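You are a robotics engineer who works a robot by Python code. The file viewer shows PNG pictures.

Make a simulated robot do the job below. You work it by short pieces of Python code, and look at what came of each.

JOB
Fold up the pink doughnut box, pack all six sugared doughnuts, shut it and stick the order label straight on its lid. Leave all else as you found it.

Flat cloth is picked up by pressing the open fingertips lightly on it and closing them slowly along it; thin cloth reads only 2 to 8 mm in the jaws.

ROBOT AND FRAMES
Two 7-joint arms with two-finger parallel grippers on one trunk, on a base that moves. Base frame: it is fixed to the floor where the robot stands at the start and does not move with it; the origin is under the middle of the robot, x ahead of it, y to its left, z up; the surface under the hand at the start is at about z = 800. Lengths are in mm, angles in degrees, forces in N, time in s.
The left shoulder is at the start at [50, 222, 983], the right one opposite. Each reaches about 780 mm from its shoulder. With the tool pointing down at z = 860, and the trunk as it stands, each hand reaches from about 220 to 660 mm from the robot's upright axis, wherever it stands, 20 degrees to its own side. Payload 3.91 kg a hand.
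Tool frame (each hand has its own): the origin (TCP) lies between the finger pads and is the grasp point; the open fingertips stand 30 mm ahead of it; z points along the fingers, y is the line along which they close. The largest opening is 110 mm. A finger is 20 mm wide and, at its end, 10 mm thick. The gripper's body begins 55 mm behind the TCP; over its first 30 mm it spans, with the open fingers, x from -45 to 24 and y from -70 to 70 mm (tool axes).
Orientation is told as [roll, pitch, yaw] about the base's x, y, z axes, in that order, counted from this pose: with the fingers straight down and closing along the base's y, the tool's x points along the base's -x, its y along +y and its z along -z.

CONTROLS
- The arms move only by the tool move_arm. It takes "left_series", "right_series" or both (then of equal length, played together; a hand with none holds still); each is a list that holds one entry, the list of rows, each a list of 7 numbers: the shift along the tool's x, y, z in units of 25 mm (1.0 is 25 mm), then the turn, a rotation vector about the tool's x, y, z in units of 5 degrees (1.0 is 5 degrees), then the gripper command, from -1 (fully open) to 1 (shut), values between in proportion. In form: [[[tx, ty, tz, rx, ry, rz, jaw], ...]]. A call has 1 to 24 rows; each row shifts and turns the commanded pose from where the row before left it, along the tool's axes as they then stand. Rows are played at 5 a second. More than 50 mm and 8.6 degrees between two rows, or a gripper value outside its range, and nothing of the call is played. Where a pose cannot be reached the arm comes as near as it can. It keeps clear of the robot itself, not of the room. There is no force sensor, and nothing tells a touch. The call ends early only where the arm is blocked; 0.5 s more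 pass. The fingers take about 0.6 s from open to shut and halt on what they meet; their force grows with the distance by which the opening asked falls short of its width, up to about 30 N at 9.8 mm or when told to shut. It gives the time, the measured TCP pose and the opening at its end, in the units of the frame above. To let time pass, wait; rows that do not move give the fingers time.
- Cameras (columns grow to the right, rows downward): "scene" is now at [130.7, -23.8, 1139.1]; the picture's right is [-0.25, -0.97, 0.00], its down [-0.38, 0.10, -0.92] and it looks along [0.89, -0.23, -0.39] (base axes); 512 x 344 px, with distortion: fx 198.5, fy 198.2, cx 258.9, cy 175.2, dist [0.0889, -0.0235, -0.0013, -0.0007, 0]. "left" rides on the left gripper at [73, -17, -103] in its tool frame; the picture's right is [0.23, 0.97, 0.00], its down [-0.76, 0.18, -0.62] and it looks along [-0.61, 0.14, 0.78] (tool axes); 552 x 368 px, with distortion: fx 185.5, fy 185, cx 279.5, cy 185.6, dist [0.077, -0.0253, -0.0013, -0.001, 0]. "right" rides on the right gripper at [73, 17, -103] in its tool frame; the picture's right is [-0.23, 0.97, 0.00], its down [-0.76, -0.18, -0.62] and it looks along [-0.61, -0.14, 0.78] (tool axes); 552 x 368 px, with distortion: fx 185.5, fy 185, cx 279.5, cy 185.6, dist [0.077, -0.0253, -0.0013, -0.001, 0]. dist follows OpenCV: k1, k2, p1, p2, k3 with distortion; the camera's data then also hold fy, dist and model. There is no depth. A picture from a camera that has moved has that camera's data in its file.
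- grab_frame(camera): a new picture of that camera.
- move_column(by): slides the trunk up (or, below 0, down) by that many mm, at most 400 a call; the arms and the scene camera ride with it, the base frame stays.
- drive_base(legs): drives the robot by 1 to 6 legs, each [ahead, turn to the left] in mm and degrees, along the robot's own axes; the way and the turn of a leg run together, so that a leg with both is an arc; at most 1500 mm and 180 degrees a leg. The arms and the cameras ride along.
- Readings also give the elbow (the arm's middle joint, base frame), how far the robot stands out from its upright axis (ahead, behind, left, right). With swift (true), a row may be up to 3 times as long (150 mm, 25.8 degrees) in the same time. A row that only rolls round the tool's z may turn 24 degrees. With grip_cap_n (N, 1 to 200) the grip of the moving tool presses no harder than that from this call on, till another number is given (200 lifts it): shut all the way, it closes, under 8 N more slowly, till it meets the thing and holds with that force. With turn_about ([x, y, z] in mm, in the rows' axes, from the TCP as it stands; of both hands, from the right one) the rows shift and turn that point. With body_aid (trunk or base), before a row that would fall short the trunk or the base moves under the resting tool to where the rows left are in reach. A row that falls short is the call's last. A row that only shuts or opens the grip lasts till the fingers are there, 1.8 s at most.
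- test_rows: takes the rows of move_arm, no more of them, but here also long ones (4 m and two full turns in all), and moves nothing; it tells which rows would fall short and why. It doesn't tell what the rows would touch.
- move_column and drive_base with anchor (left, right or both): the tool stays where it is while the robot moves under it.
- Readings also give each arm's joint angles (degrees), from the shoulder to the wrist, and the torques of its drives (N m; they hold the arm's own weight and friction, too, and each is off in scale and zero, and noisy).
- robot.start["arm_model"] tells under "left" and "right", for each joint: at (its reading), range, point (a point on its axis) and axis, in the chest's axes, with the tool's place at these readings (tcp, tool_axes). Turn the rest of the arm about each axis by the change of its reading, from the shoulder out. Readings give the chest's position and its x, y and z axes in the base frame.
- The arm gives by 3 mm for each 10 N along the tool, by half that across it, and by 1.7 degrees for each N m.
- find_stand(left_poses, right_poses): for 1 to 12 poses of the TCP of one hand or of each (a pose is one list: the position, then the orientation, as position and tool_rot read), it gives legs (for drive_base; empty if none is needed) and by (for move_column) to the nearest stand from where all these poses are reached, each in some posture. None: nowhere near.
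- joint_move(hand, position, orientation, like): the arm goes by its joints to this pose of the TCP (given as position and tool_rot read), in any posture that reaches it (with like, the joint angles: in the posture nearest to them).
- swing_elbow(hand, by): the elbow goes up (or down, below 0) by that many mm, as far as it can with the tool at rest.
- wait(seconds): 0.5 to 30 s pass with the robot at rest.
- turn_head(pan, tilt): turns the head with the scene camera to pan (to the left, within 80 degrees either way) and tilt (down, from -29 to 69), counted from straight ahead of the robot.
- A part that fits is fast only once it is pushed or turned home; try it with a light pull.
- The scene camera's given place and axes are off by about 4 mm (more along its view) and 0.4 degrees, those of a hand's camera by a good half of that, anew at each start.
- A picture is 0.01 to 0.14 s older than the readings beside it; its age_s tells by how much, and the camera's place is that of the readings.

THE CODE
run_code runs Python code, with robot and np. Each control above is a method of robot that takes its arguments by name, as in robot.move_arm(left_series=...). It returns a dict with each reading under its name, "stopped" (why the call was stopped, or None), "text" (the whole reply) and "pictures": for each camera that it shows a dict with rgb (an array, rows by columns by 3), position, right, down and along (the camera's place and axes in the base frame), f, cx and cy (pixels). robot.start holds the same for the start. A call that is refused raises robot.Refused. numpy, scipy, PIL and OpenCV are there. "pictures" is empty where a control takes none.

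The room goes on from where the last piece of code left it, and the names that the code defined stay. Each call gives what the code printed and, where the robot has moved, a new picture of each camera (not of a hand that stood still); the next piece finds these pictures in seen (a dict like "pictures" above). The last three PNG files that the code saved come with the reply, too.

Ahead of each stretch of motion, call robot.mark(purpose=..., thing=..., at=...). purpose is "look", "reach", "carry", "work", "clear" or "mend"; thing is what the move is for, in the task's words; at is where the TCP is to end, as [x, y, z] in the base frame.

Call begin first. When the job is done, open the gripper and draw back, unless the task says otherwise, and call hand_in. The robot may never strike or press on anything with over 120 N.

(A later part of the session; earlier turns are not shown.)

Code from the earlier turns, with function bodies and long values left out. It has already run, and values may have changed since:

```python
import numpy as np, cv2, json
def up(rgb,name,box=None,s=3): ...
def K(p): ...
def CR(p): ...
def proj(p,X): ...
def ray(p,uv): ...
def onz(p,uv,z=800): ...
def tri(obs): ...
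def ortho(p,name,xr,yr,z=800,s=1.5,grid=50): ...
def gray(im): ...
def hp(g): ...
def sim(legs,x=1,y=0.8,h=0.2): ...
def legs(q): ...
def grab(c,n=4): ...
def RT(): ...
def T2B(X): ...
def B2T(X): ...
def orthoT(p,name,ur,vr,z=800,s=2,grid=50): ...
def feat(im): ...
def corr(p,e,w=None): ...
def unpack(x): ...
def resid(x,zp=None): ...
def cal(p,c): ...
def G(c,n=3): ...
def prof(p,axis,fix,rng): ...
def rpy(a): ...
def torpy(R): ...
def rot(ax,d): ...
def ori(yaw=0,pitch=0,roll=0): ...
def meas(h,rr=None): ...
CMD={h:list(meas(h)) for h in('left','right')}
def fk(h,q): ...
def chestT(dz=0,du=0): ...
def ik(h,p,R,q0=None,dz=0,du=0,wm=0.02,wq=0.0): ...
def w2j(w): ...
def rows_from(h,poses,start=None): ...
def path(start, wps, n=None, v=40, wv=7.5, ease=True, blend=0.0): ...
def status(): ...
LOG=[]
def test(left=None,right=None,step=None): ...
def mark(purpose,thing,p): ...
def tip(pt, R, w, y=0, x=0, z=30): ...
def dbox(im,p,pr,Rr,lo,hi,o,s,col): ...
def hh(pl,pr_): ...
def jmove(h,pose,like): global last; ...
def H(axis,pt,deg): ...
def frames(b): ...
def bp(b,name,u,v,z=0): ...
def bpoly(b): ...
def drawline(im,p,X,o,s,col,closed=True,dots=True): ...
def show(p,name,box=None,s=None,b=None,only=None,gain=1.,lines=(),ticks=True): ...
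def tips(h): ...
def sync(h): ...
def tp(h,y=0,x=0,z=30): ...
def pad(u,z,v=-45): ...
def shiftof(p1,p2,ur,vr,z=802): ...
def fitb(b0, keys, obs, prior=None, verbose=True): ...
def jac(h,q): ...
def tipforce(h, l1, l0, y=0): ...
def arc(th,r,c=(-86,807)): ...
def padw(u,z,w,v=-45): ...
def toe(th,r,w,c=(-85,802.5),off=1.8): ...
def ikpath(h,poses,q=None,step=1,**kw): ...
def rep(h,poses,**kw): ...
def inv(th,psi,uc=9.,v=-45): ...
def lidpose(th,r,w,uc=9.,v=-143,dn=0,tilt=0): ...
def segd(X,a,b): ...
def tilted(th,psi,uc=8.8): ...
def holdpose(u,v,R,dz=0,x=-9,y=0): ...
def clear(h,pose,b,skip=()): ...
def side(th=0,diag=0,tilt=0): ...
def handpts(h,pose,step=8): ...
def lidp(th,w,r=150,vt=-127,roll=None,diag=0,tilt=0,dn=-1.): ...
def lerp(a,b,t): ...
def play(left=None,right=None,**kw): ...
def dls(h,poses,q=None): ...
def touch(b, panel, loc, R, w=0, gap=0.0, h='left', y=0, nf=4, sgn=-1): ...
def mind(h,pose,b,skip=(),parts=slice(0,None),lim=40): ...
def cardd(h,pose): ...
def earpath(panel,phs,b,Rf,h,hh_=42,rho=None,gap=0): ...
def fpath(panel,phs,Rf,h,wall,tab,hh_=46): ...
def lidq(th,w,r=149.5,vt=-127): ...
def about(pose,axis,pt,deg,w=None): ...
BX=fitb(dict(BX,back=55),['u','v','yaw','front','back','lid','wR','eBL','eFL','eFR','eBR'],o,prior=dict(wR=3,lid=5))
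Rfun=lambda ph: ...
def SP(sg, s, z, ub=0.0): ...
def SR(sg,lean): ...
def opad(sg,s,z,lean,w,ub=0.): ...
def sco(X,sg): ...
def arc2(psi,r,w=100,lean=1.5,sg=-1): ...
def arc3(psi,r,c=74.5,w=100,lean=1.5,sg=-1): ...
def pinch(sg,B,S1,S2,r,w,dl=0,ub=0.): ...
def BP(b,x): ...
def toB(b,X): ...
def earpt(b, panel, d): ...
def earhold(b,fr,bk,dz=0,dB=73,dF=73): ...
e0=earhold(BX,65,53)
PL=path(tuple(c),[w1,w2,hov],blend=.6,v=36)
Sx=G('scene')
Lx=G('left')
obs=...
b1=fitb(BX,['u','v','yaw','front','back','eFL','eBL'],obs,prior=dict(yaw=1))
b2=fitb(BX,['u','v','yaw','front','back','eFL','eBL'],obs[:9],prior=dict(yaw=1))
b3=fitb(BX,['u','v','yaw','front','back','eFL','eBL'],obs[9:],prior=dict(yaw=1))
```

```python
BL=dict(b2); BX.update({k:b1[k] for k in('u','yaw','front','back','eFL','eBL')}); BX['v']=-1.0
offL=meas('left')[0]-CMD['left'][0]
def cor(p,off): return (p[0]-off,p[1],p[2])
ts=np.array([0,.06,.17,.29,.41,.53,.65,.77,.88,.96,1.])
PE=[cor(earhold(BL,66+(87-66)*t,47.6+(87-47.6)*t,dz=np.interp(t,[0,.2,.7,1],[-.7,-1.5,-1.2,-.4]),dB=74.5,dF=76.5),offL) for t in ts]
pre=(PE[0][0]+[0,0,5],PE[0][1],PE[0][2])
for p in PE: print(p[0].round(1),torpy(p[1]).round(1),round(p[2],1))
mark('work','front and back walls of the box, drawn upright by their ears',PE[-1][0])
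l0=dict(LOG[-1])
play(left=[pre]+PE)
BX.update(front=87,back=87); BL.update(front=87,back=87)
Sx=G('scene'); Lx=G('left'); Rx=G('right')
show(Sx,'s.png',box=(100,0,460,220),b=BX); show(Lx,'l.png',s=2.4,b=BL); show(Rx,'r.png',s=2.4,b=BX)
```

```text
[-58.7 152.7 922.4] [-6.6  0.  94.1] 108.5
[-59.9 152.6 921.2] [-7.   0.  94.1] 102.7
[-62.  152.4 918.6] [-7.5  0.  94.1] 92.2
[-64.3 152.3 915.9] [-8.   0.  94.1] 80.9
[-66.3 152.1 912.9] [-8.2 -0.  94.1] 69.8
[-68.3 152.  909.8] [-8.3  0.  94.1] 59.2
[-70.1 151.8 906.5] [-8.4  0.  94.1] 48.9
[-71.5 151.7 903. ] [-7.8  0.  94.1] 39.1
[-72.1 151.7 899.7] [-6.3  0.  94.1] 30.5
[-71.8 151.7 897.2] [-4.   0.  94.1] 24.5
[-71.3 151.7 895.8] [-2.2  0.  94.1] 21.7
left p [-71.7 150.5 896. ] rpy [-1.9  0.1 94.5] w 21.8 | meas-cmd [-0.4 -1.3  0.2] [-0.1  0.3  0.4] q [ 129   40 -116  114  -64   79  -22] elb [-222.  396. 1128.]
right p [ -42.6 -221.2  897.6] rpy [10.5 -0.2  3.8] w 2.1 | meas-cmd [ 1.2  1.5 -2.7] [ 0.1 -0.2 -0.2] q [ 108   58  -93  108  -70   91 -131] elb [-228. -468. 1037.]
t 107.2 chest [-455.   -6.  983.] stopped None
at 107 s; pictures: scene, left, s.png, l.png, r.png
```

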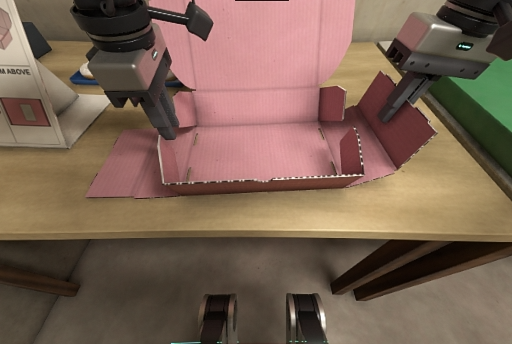

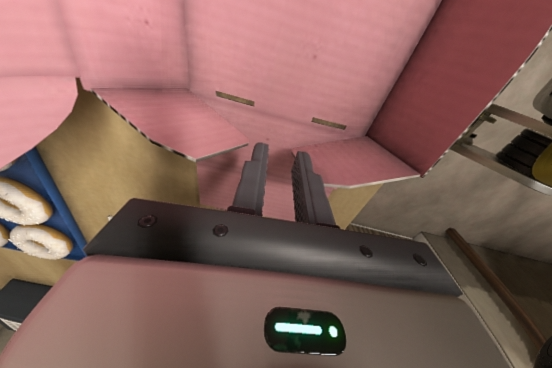

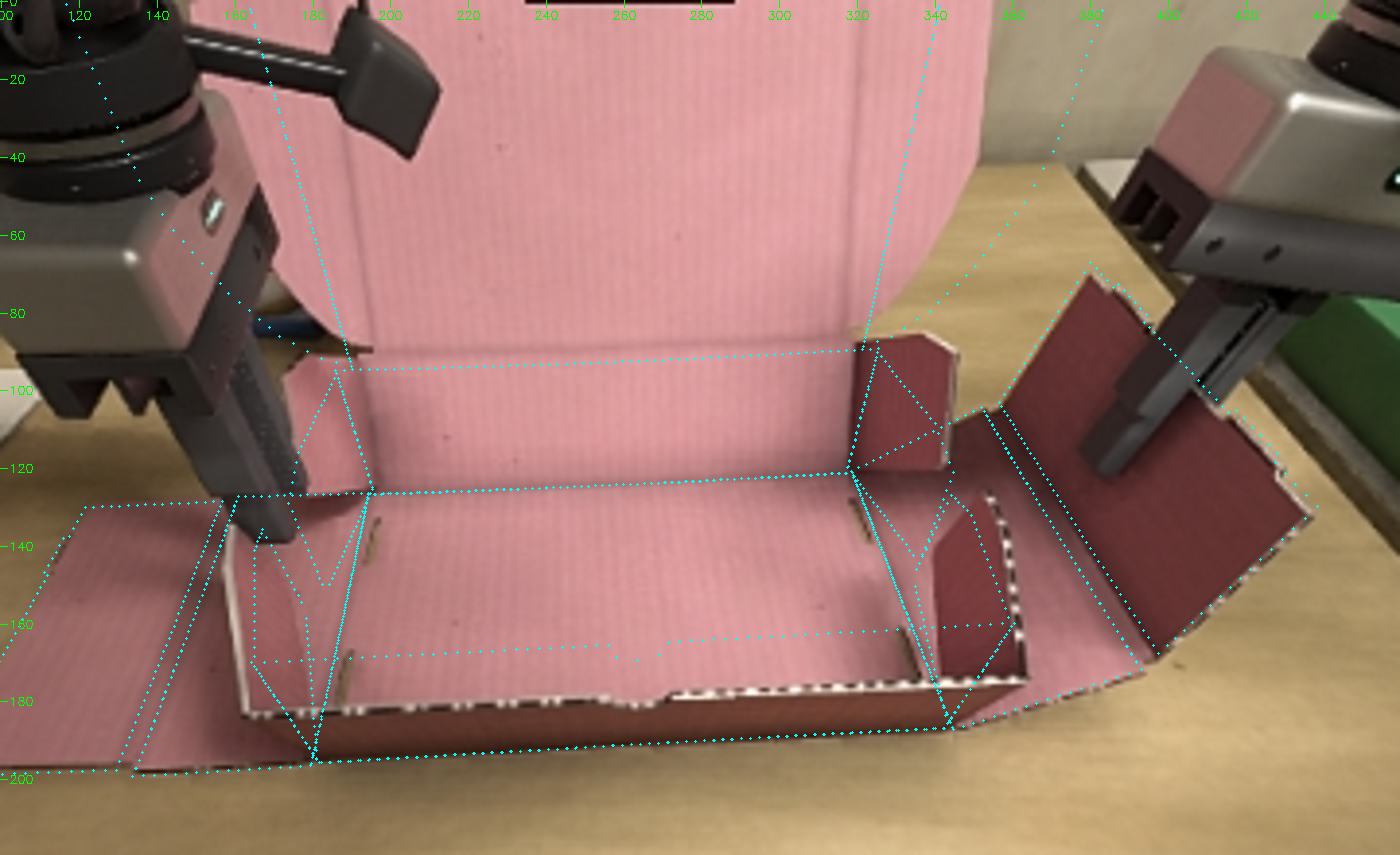

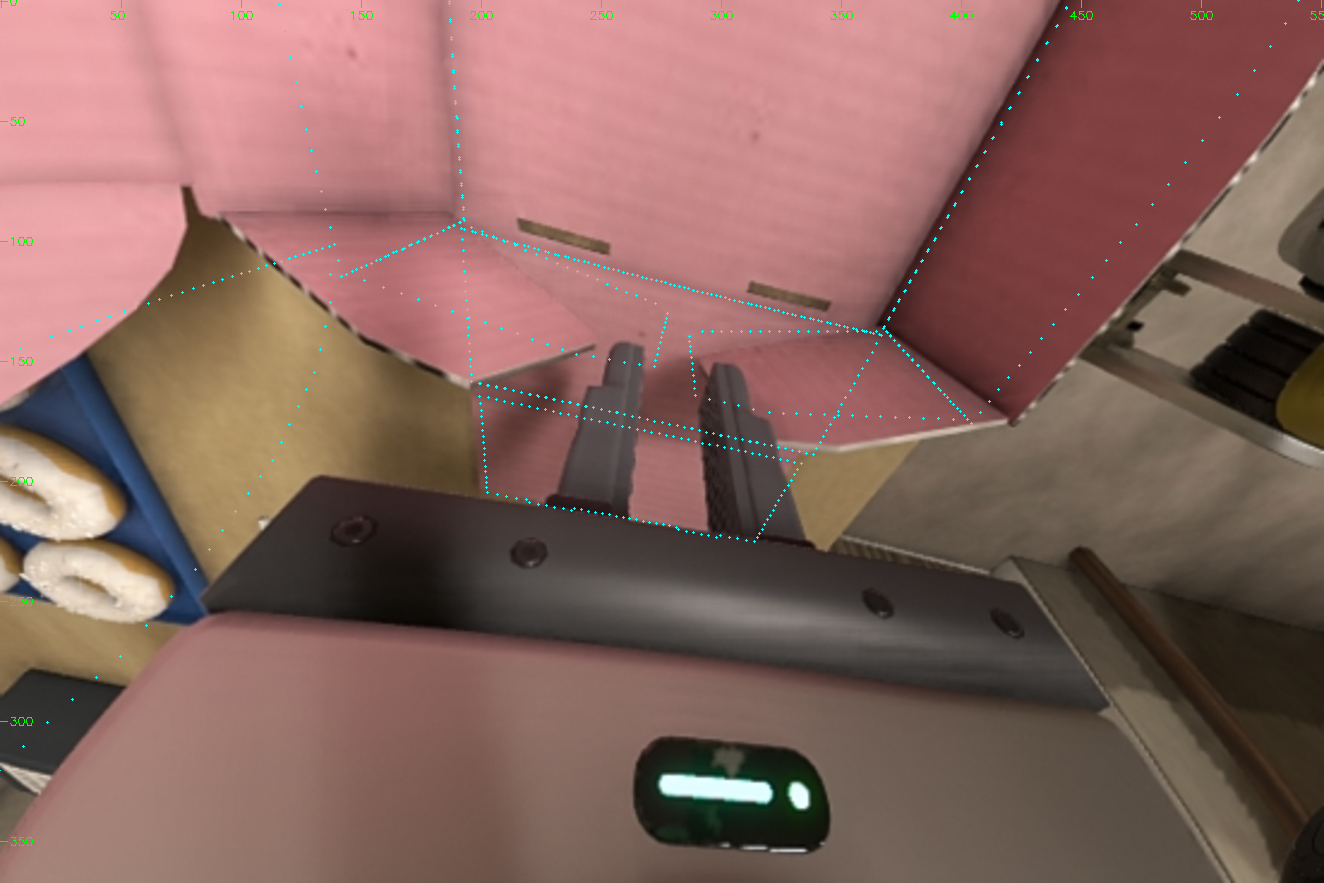

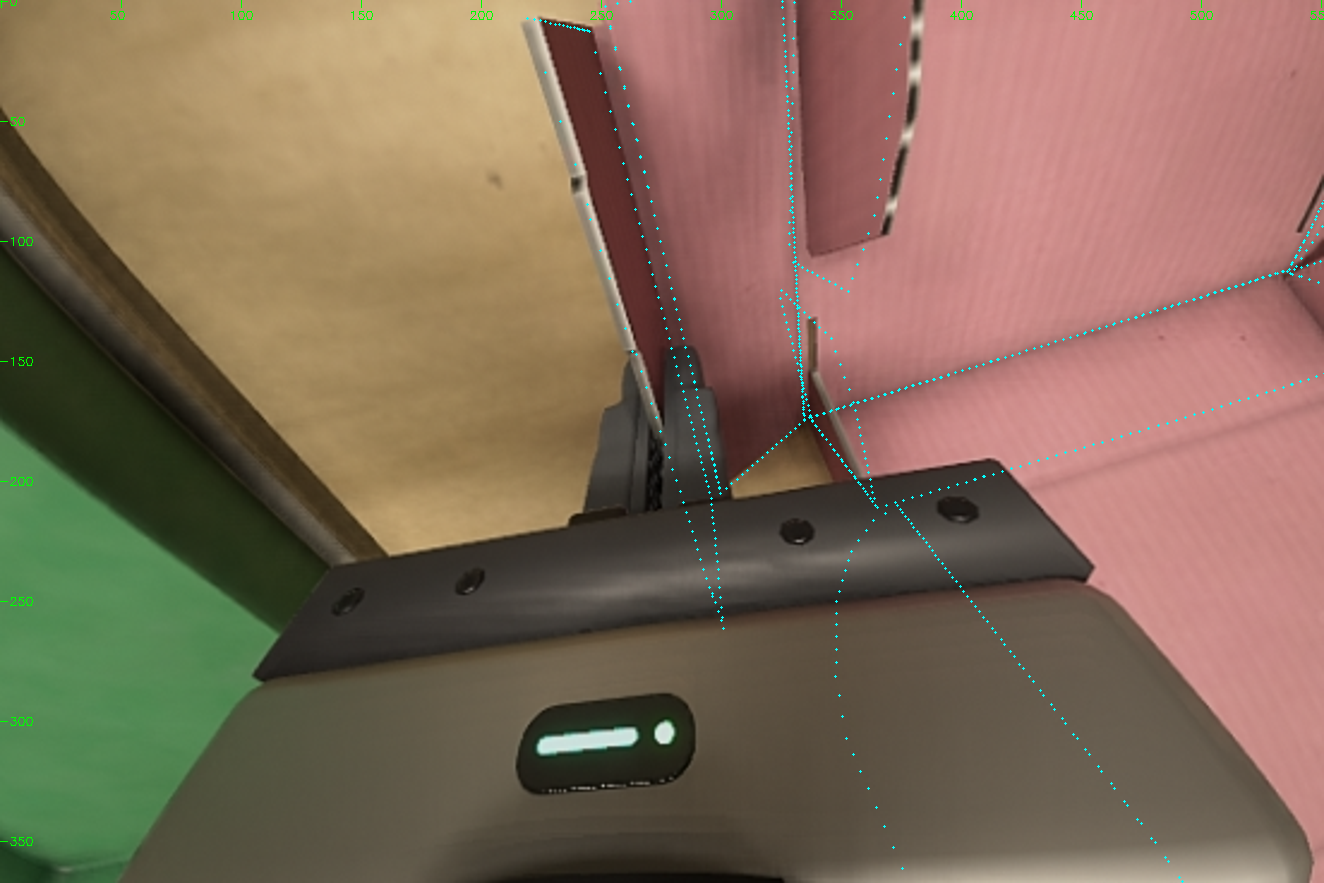

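```python
show(Lx,'l1.png',box=(80,70,280,190),s=7,b=None,gain=1.2)
show(Lx,'l2.png',box=(280,100,440,210),s=8,b=None,gain=1.3)
```

```text
at 107 s; pictures: l1.png, l2.png
```

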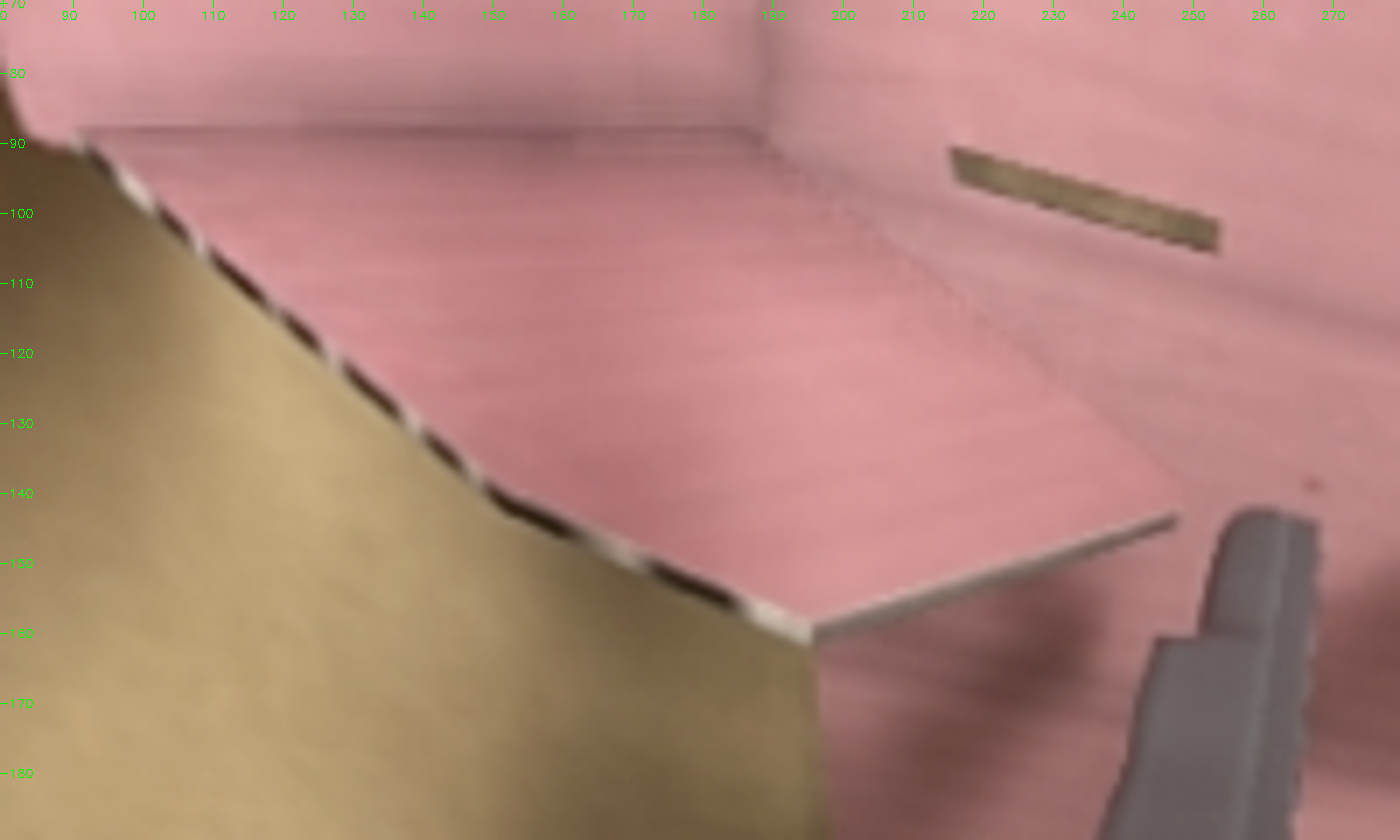

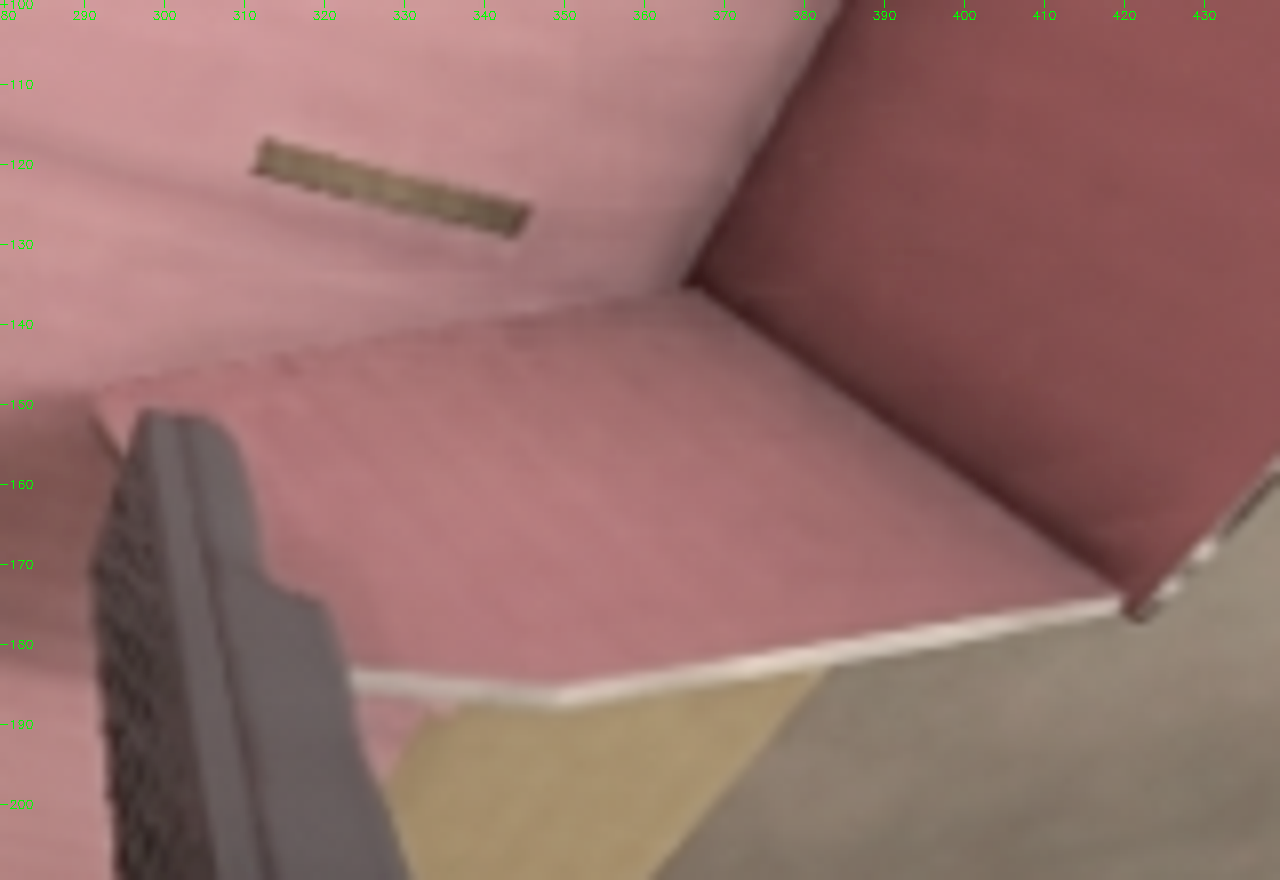

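```python
obs=[(Lx,'base',(48,135,-1),(234.5,98)),(Lx,'base',(-48,135,-1),(328.4,123)),
 (Lx,'eBL',(148,225.2),(195,160.3)),(Lx,'eBL',(100,225.2),(247.3,143.7)),(Lx,'eBL',(158.5,201),(151.3,141.5)),(Lx,'eBL',(162.5,137.7),(91.5,90)),
 (Lx,'eFL',(-158.5,201),(349,186.5)),(Lx,'eFL',(-100,225.2),(291,151.5)),(Lx,'eFL',(-162.5,137.7),(419.7,174.7))]
BL=fitb(dict(BL,front=72,back=50),['u','v','yaw','front','back','eFL','eBL'],obs,prior=dict(yaw=1))
BL2=fitb(dict(BL),['u','v','z','yaw','front','back','eFL','eBL'],obs,prior=dict(yaw=1))
print(toB(BL,np.vstack(tips('left'))).round(1))
print([earpt(BL,'eFL',d).round(1) for d in(58,63,87.5)],[earpt(BL,'eBL',d).round(1) for d in(58,63,87.5)])
```

```text
{'u': -56.5, 'v': 0.2, 'yaw': 4.0, 'front': 69.7, 'back': 55.6, 'eFL': 77.5, 'eBL': 82.4} res [ 1.1  0.7 -0.9 -0.2 -1.1  0.   0.7 -0.6  0.9  0.6 -2.9 -0.1 -0.5  0.2  0.2 -0.3  1.5  0.4]
{'u': -56.7, 'v': 0.9, 'z': 799.9, 'yaw': 3.9, 'front': 69.0, 'back': 55.2, 'eFL': 77.5, 'eBL': 82.1} res [ 1.5  0.8 -1.5 -0.2 -1.2 -0.2  0.2 -0.3  1.6  0.4 -0.7 -0.2 -0.2  0.   0.4 -0.1  0.2 -0.1]
[[-14.8 159.8  63.8]
 [-14.6 141.8  63.9]
 [-23.6 141.7  63.6]
 [-23.8 159.7  63.5]
 [  7.  160.   64.6]
 [  7.2 142.   64.6]
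 [ 16.1 142.1  64.9]
 [ 16.  160.1  64.9]]
[array([-61.6, 150.2,  83. ]), array([-56.9, 151.3,  84.4]), array([-30.8, 156.6,  82.8])] [array([ 82.1, 145.4,  88.2]), array([ 77.8, 146. ,  90.7]), array([ 51.8, 149.3,  95.8])]
at 107 s; pictures: none, as the robot has not moved
```

```python
BL.update(u=-56.6,v=.4,front=69.3,back=55.4)
def toe(b,panel,ph,d,dz=0,fl=7):
    t=1 if panel[1]=='B' else -1; b=dict(b,**{'back' if t>0 else 'front':ph})
    o=earpt(b,panel,d); E=np.array([earpt(b,panel,x) for x in np.linspace(30,87.5,116)])
    m=(E[:,0]*t>=o[0]*t-.3)&(E[:,0]*t<=o[0]*t+fl); return np.array([o[0],o[1],E[m,2].max()+dz])
def two(b,Tb,Tf,v=147.5):
    c=(Tb+Tf)/2; c[1]=v; d=Tb-Tf; R=rot('z',b['yaw'])@rot('v',-np.degrees(np.arctan2(d[2],d[0])))@ori(90)
    return tip(BP(b,c),R,np.hypot(d[0],d[2]))
offL=np.array([0,-.9,.7])
W1=104.; dv=np.array([-np.cos(np.radians(11)),0,np.sin(np.radians(11))])*W1
def st1(ph,dz): Tb=toe(BL,'eBL',ph,55,dz); return cor(two(BL,Tb,Tb+dv),offL)
S1p=[st1(ph,dz) for ph,dz in((55.4,4),(55.4,-.7),(58,-1.6),(62,-1.8),(67,-1.8),(72,-1.8),(77,-1.8),(82,-1.6),(85.5,-1.4),(87,-1.2))]
c=tuple(CMD['left']); a=st1(55.4,16)
up=(c[0]+[0,0,36],lerp(c,a,.5)[1],22.); mid=((up[0]+a[0])/2+[0,0,12],a[1],75.)
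PA=path(c,[up,mid,(a[0],a[1],W1)],n=6,blend=.3)
for p in PA+S1p: print(p[0].round(1),round(p[2]),mind('left',p,BL,skip=('base',),lim=12),cardd('left',p))
print(mind('left',S1p[-1],dict(BL,back=87),lim=40))
```

```text
[-71.3 151.7 905.7] 22 {'eFL': 5} 180
[-70.9 151.7 925. ] 22 {} 180
[-62.7 151.6 938.8] 43 {} 178
[-50.5 151.5 947. ] 71 {} 174
[-35.8 151.3 945.6] 93 {} 170
[-27.3 151.2 943.2] 104 {} 168
[-27.3 151.2 931.2] 104 {'eBL': 5} 166
[-27.3 151.2 926.5] 104 {'eBL': 4} 165
[-31.2 150.9 925.2] 104 {'eBL': 4} 166
[-37.2 150.5 924.1] 104 {'eBL': 3} 168
[-44.6 150.  922.3] 104 {'eBL': 2} 169
[-51.8 149.5 919.9] 104 {'eBL': 3} 171
[-58.7 149.  916.9] 104 {'eBL': 1} 174
[-65.4 148.5 913.5] 104 {'eFL': 8, 'eBL': 1} 176
[-69.8 148.2 910.9] 104 {'eFL': 6, 'eBL': 1} 177
[-71.7 148.1 909.8] 104 {'eFL': 5, 'eBL': 1} 178
{'lid': 31, 'flap': 34, 'eFL': 5, 'eBL': 4, 'wL': 30}
at 107 s; pictures: none, as the robot has not moved
```

```python
mark('mend','back wall of the box, drawn upright by its ear',S1p[-1][0])
play(left=PA+S1p)
BL.update(back=87); BX.update(back=87,front=69,u=-57)
Sx=G('scene'); Lx=G('left')
show(Sx,'s.png',box=(100,0,460,220),b=BX); show(Lx,'l.png',box=(100,40,460,240),b=BL)
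```

```text
left p [-71.4 147.5 912.3] rpy [10.4  0.2 94.4] w 103.3 | meas-cmd [ 0.3 -0.6  2.5] [-0.2 -0.6  0.4] q [ 127   36 -115  103  -52   88  -29] elb [-205.  383. 1126.]
right p [ -42.7 -221.2  897.5] rpy [10.4 -0.3  3.8] w 2.1 | meas-cmd [ 1.1  1.5 -2.8] [ 0.  -0.3 -0.2] q [ 108   58  -93  108  -70   91 -131] elb [-234. -466. 1036.]
t 110.8 chest [-455.   -6.  982.] stopped None
at 111 s; pictures: scene, left, s.png, l.png
```

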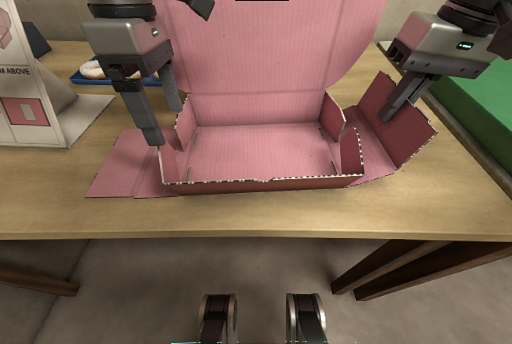

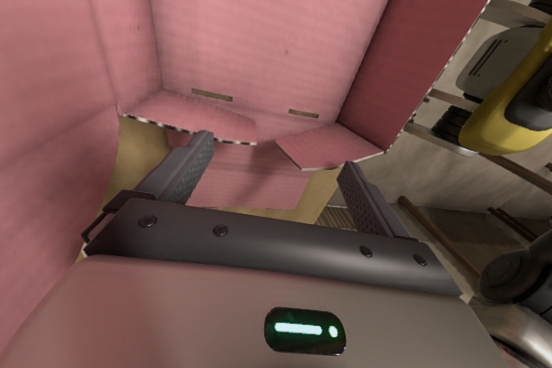

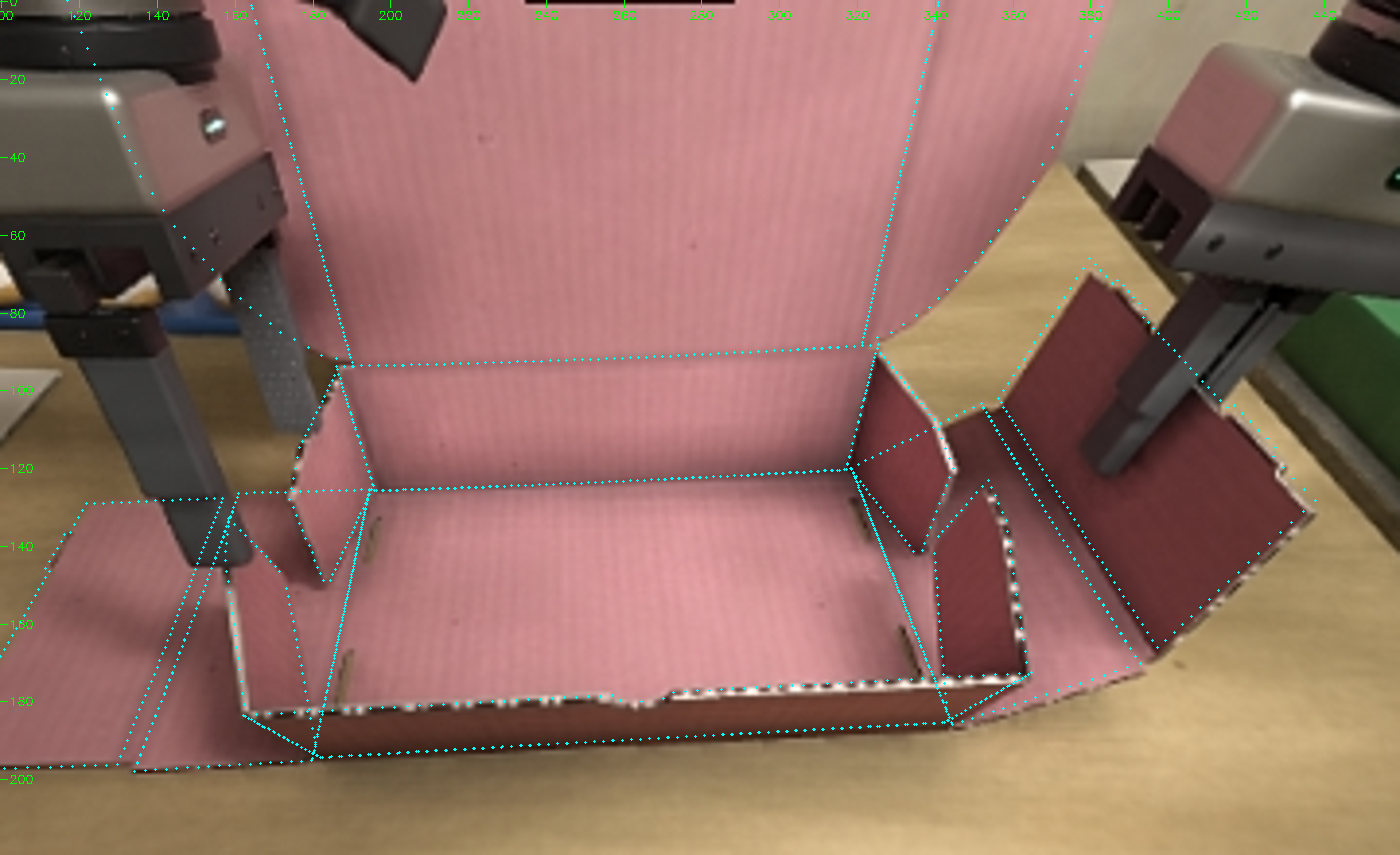

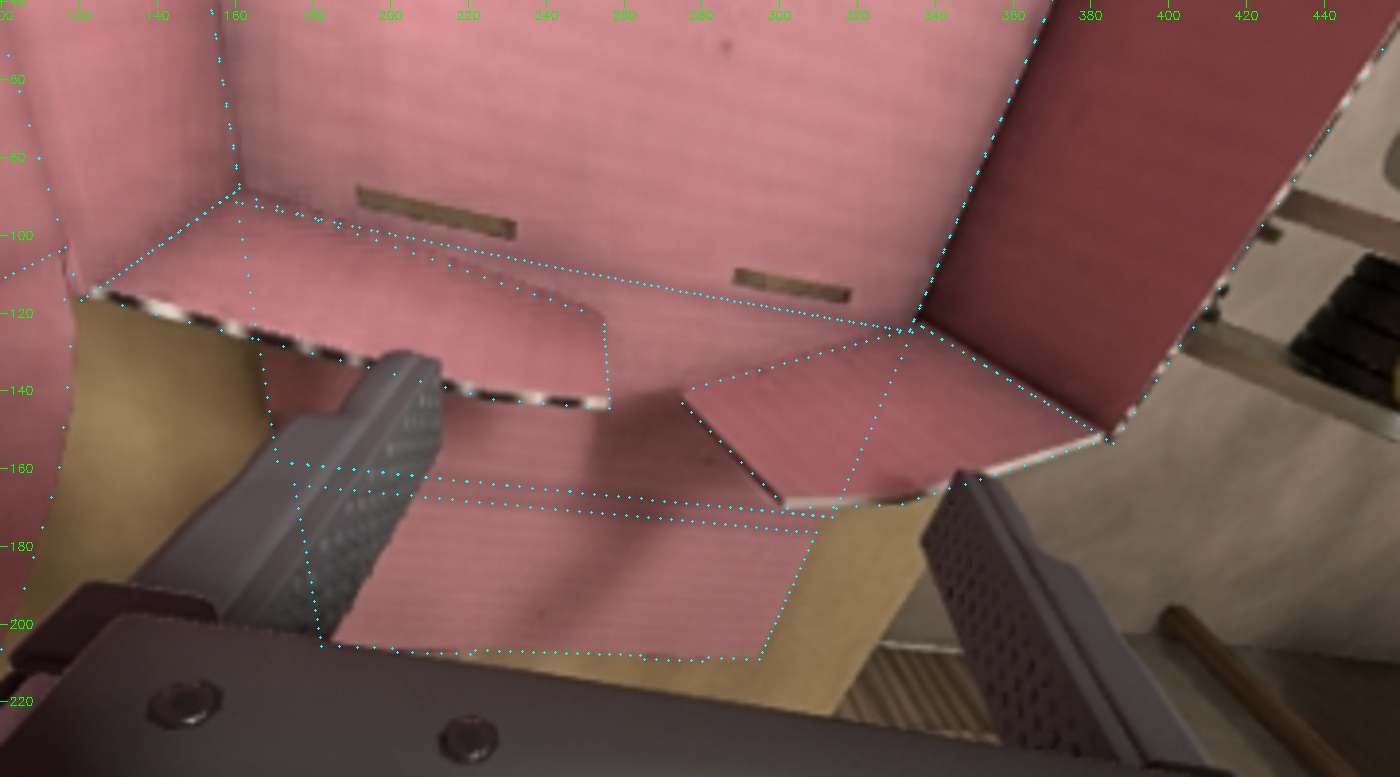

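```python
Tb=toe(BL,'eBL',87,55,-1.2)
Tf0=toe(BL,'eFL',69.3,55,0); print(Tb,Tf0,np.linalg.norm(Tb-Tf0))
S2p=[cor(two(BL,Tb,toe(BL,'eFL',ph,55,dz),v=147),offL) for ph,dz in((69.3,2),(69.3,-1),(72,-1.8),(75,-1.8),(78,-1.8),(81,-1.8),(84,-1.5),(87,-1.2))]
S2p[0]=(S2p[0][0],S2p[0][1],104.); S2p[1]=(S2p[1][0],S2p[1][1],104.)
for p in S2p: print(p[0].round(1),torpy(p[1]).round(1),round(p[2],1))
mark('work','front wall of the box, drawn upright by its ear',S2p[-1][0])
play(left=S2p)
BL.update(front=87); BX.update(front=87)
Sx=G('scene'); Lx=G('left'); Rx=G('right')
show(Sx,'s.png',box=(100,0,460,220),b=BX); show(Lx,'l.png',box=(100,40,460,240),b=BL); show(Rx,'r.png',box=(160,0,520,240),b=BX)
```

```text
[ 40.4  144.98  69.36] [-65.   149.58  82.33] 106.30055668442053
[-74.8 147.4 907.7] [ 8.1  0.  94. ] 104.0
[-75.7 147.3 906.3] [ 6.5  0.  94. ] 104.0
[-74.2 147.4 905.2] [ 5.5  0.  94. ] 102.0
[-72.5 147.5 904.4] [ 4.8  0.  94. ] 97.7
[-71.  147.7 903.5] [ 3.8  0.  94. ] 93.5
[-69.6 147.8 902.5] [ 2.6  0.  94. ] 89.4
[-68.3 147.8 901.5] [ 1.4  0.  94. ] 85.4
[-67.2 147.9 900.4] [-0.  0. 94.] 81.6
left p [-68.1 146.5 905.3] rpy [-0.2  0.2 94. ] w 80.9 | meas-cmd [-0.9 -1.4  4.9] [-0.2 -0.2  0. ] q [ 129   39 -116  111  -62   81  -24] elb [-217.  394. 1130.]
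right p [ -43.1 -221.2  897.7] rpy [10.6 -0.5  3.6] w 2.1 | meas-cmd [ 0.7  1.4 -2.6] [ 0.2 -0.5 -0.4] q [ 108   58  -93  108  -70   91 -131] elb [-234. -466. 1036.]
t 112.9 chest [-455.   -6.  982.] stopped None
at 113 s; pictures: scene, left, s.png, l.png, r.png
```

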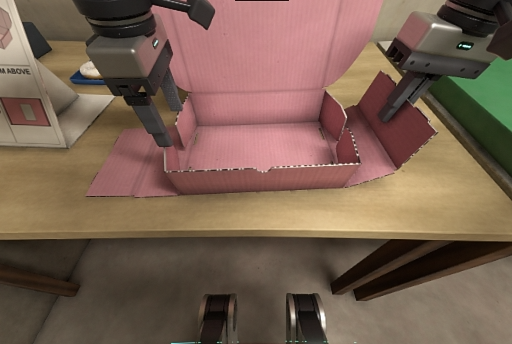

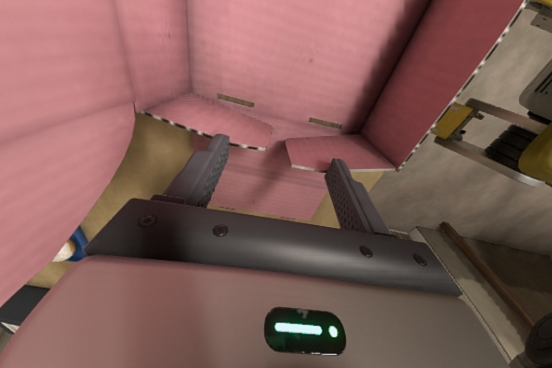

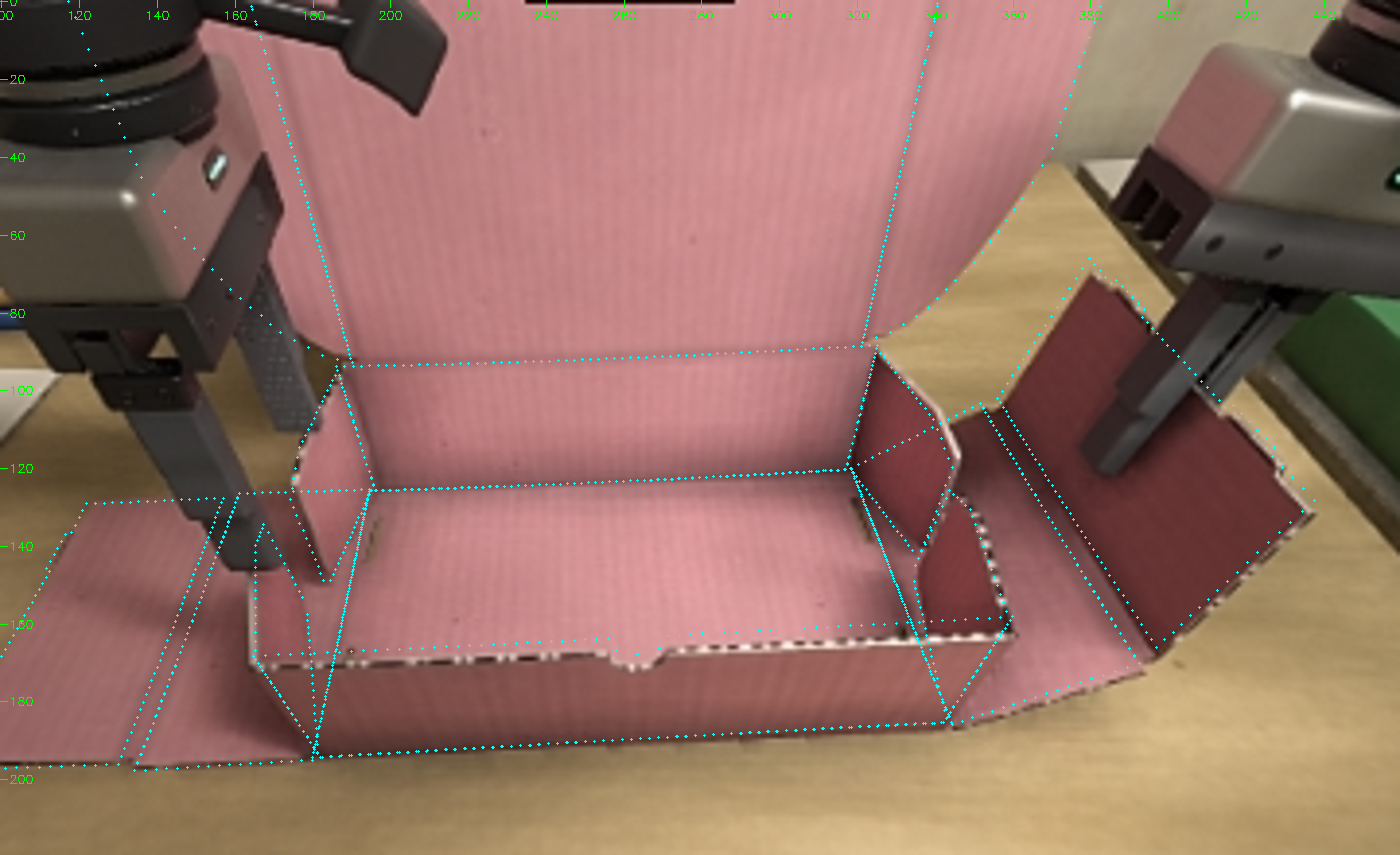

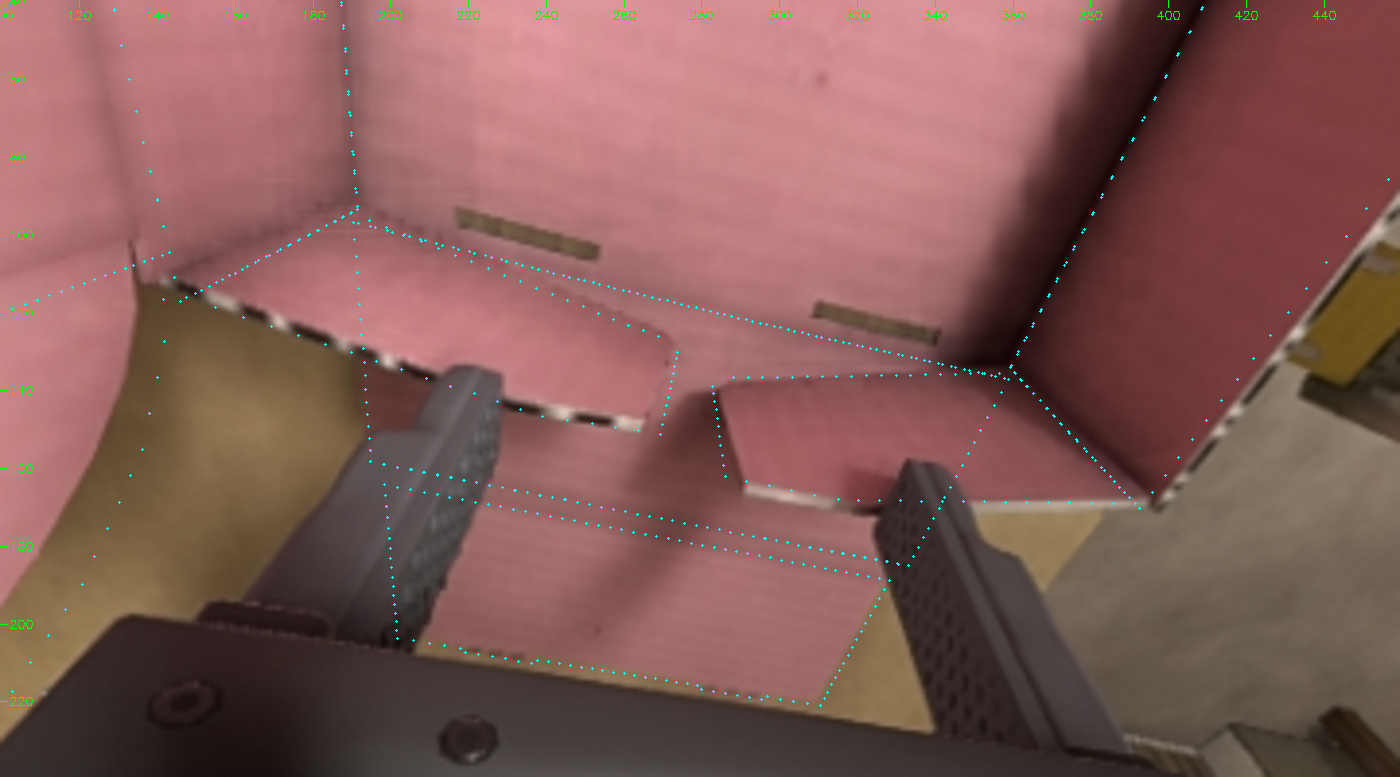

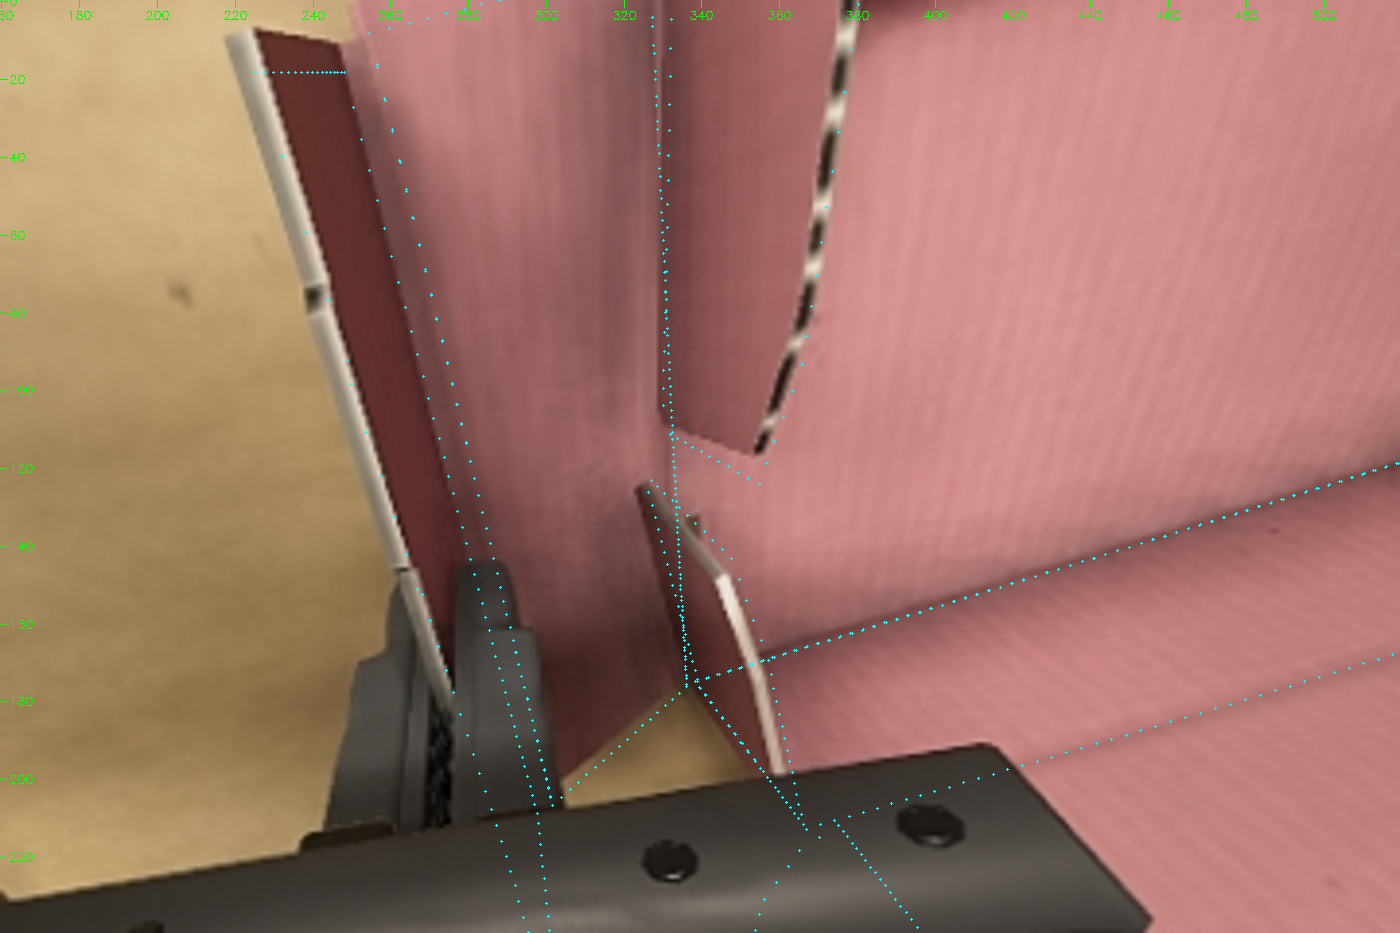

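```python
obs=[(Lx,'base',(48,135,-1),(235.3,99.7)),(Lx,'base',(-48,135,-1),(325,122.5)),
 (Lx,'eBL',(148,225.2),(264.5,149)),(Lx,'eBL',(162.5,137.7),(140.5,112)),
 (Lx,'eFL',(-148,225.2),(291,165)),(Lx,'eFL',(-100,225.2),(284.5,141)),(Lx,'eFL',(-162.5,137.7),(394,169))]
BL=fitb(BL,['u','v','yaw','front','back','eFL','eBL'],obs,prior=dict(yaw=.5))
show(Rx,'r1.png',box=(205,0,400,215),s=5.5,gain=1.4)
show(Sx,'s1.png',box=(300,60,450,200),s=8,gain=1.4)
print(tipforce('left',LOG[-1],LOG[-4]))
```

```text
{'u': -57.1, 'v': -0.8, 'yaw': 3.7, 'front': 84.1, 'back': 83.4, 'eFL': 76.8, 'eBL': 84.0} res [ 1.1  0.8 -0.8 -0.1  1.   0.2 -0.5 -0.1 -1.1  0.3 -0.8 -0.3  1.8 -0.1]
[ 2.1 -0.4 -8.3]
at 113 s; pictures: r1.png, s1.png
```

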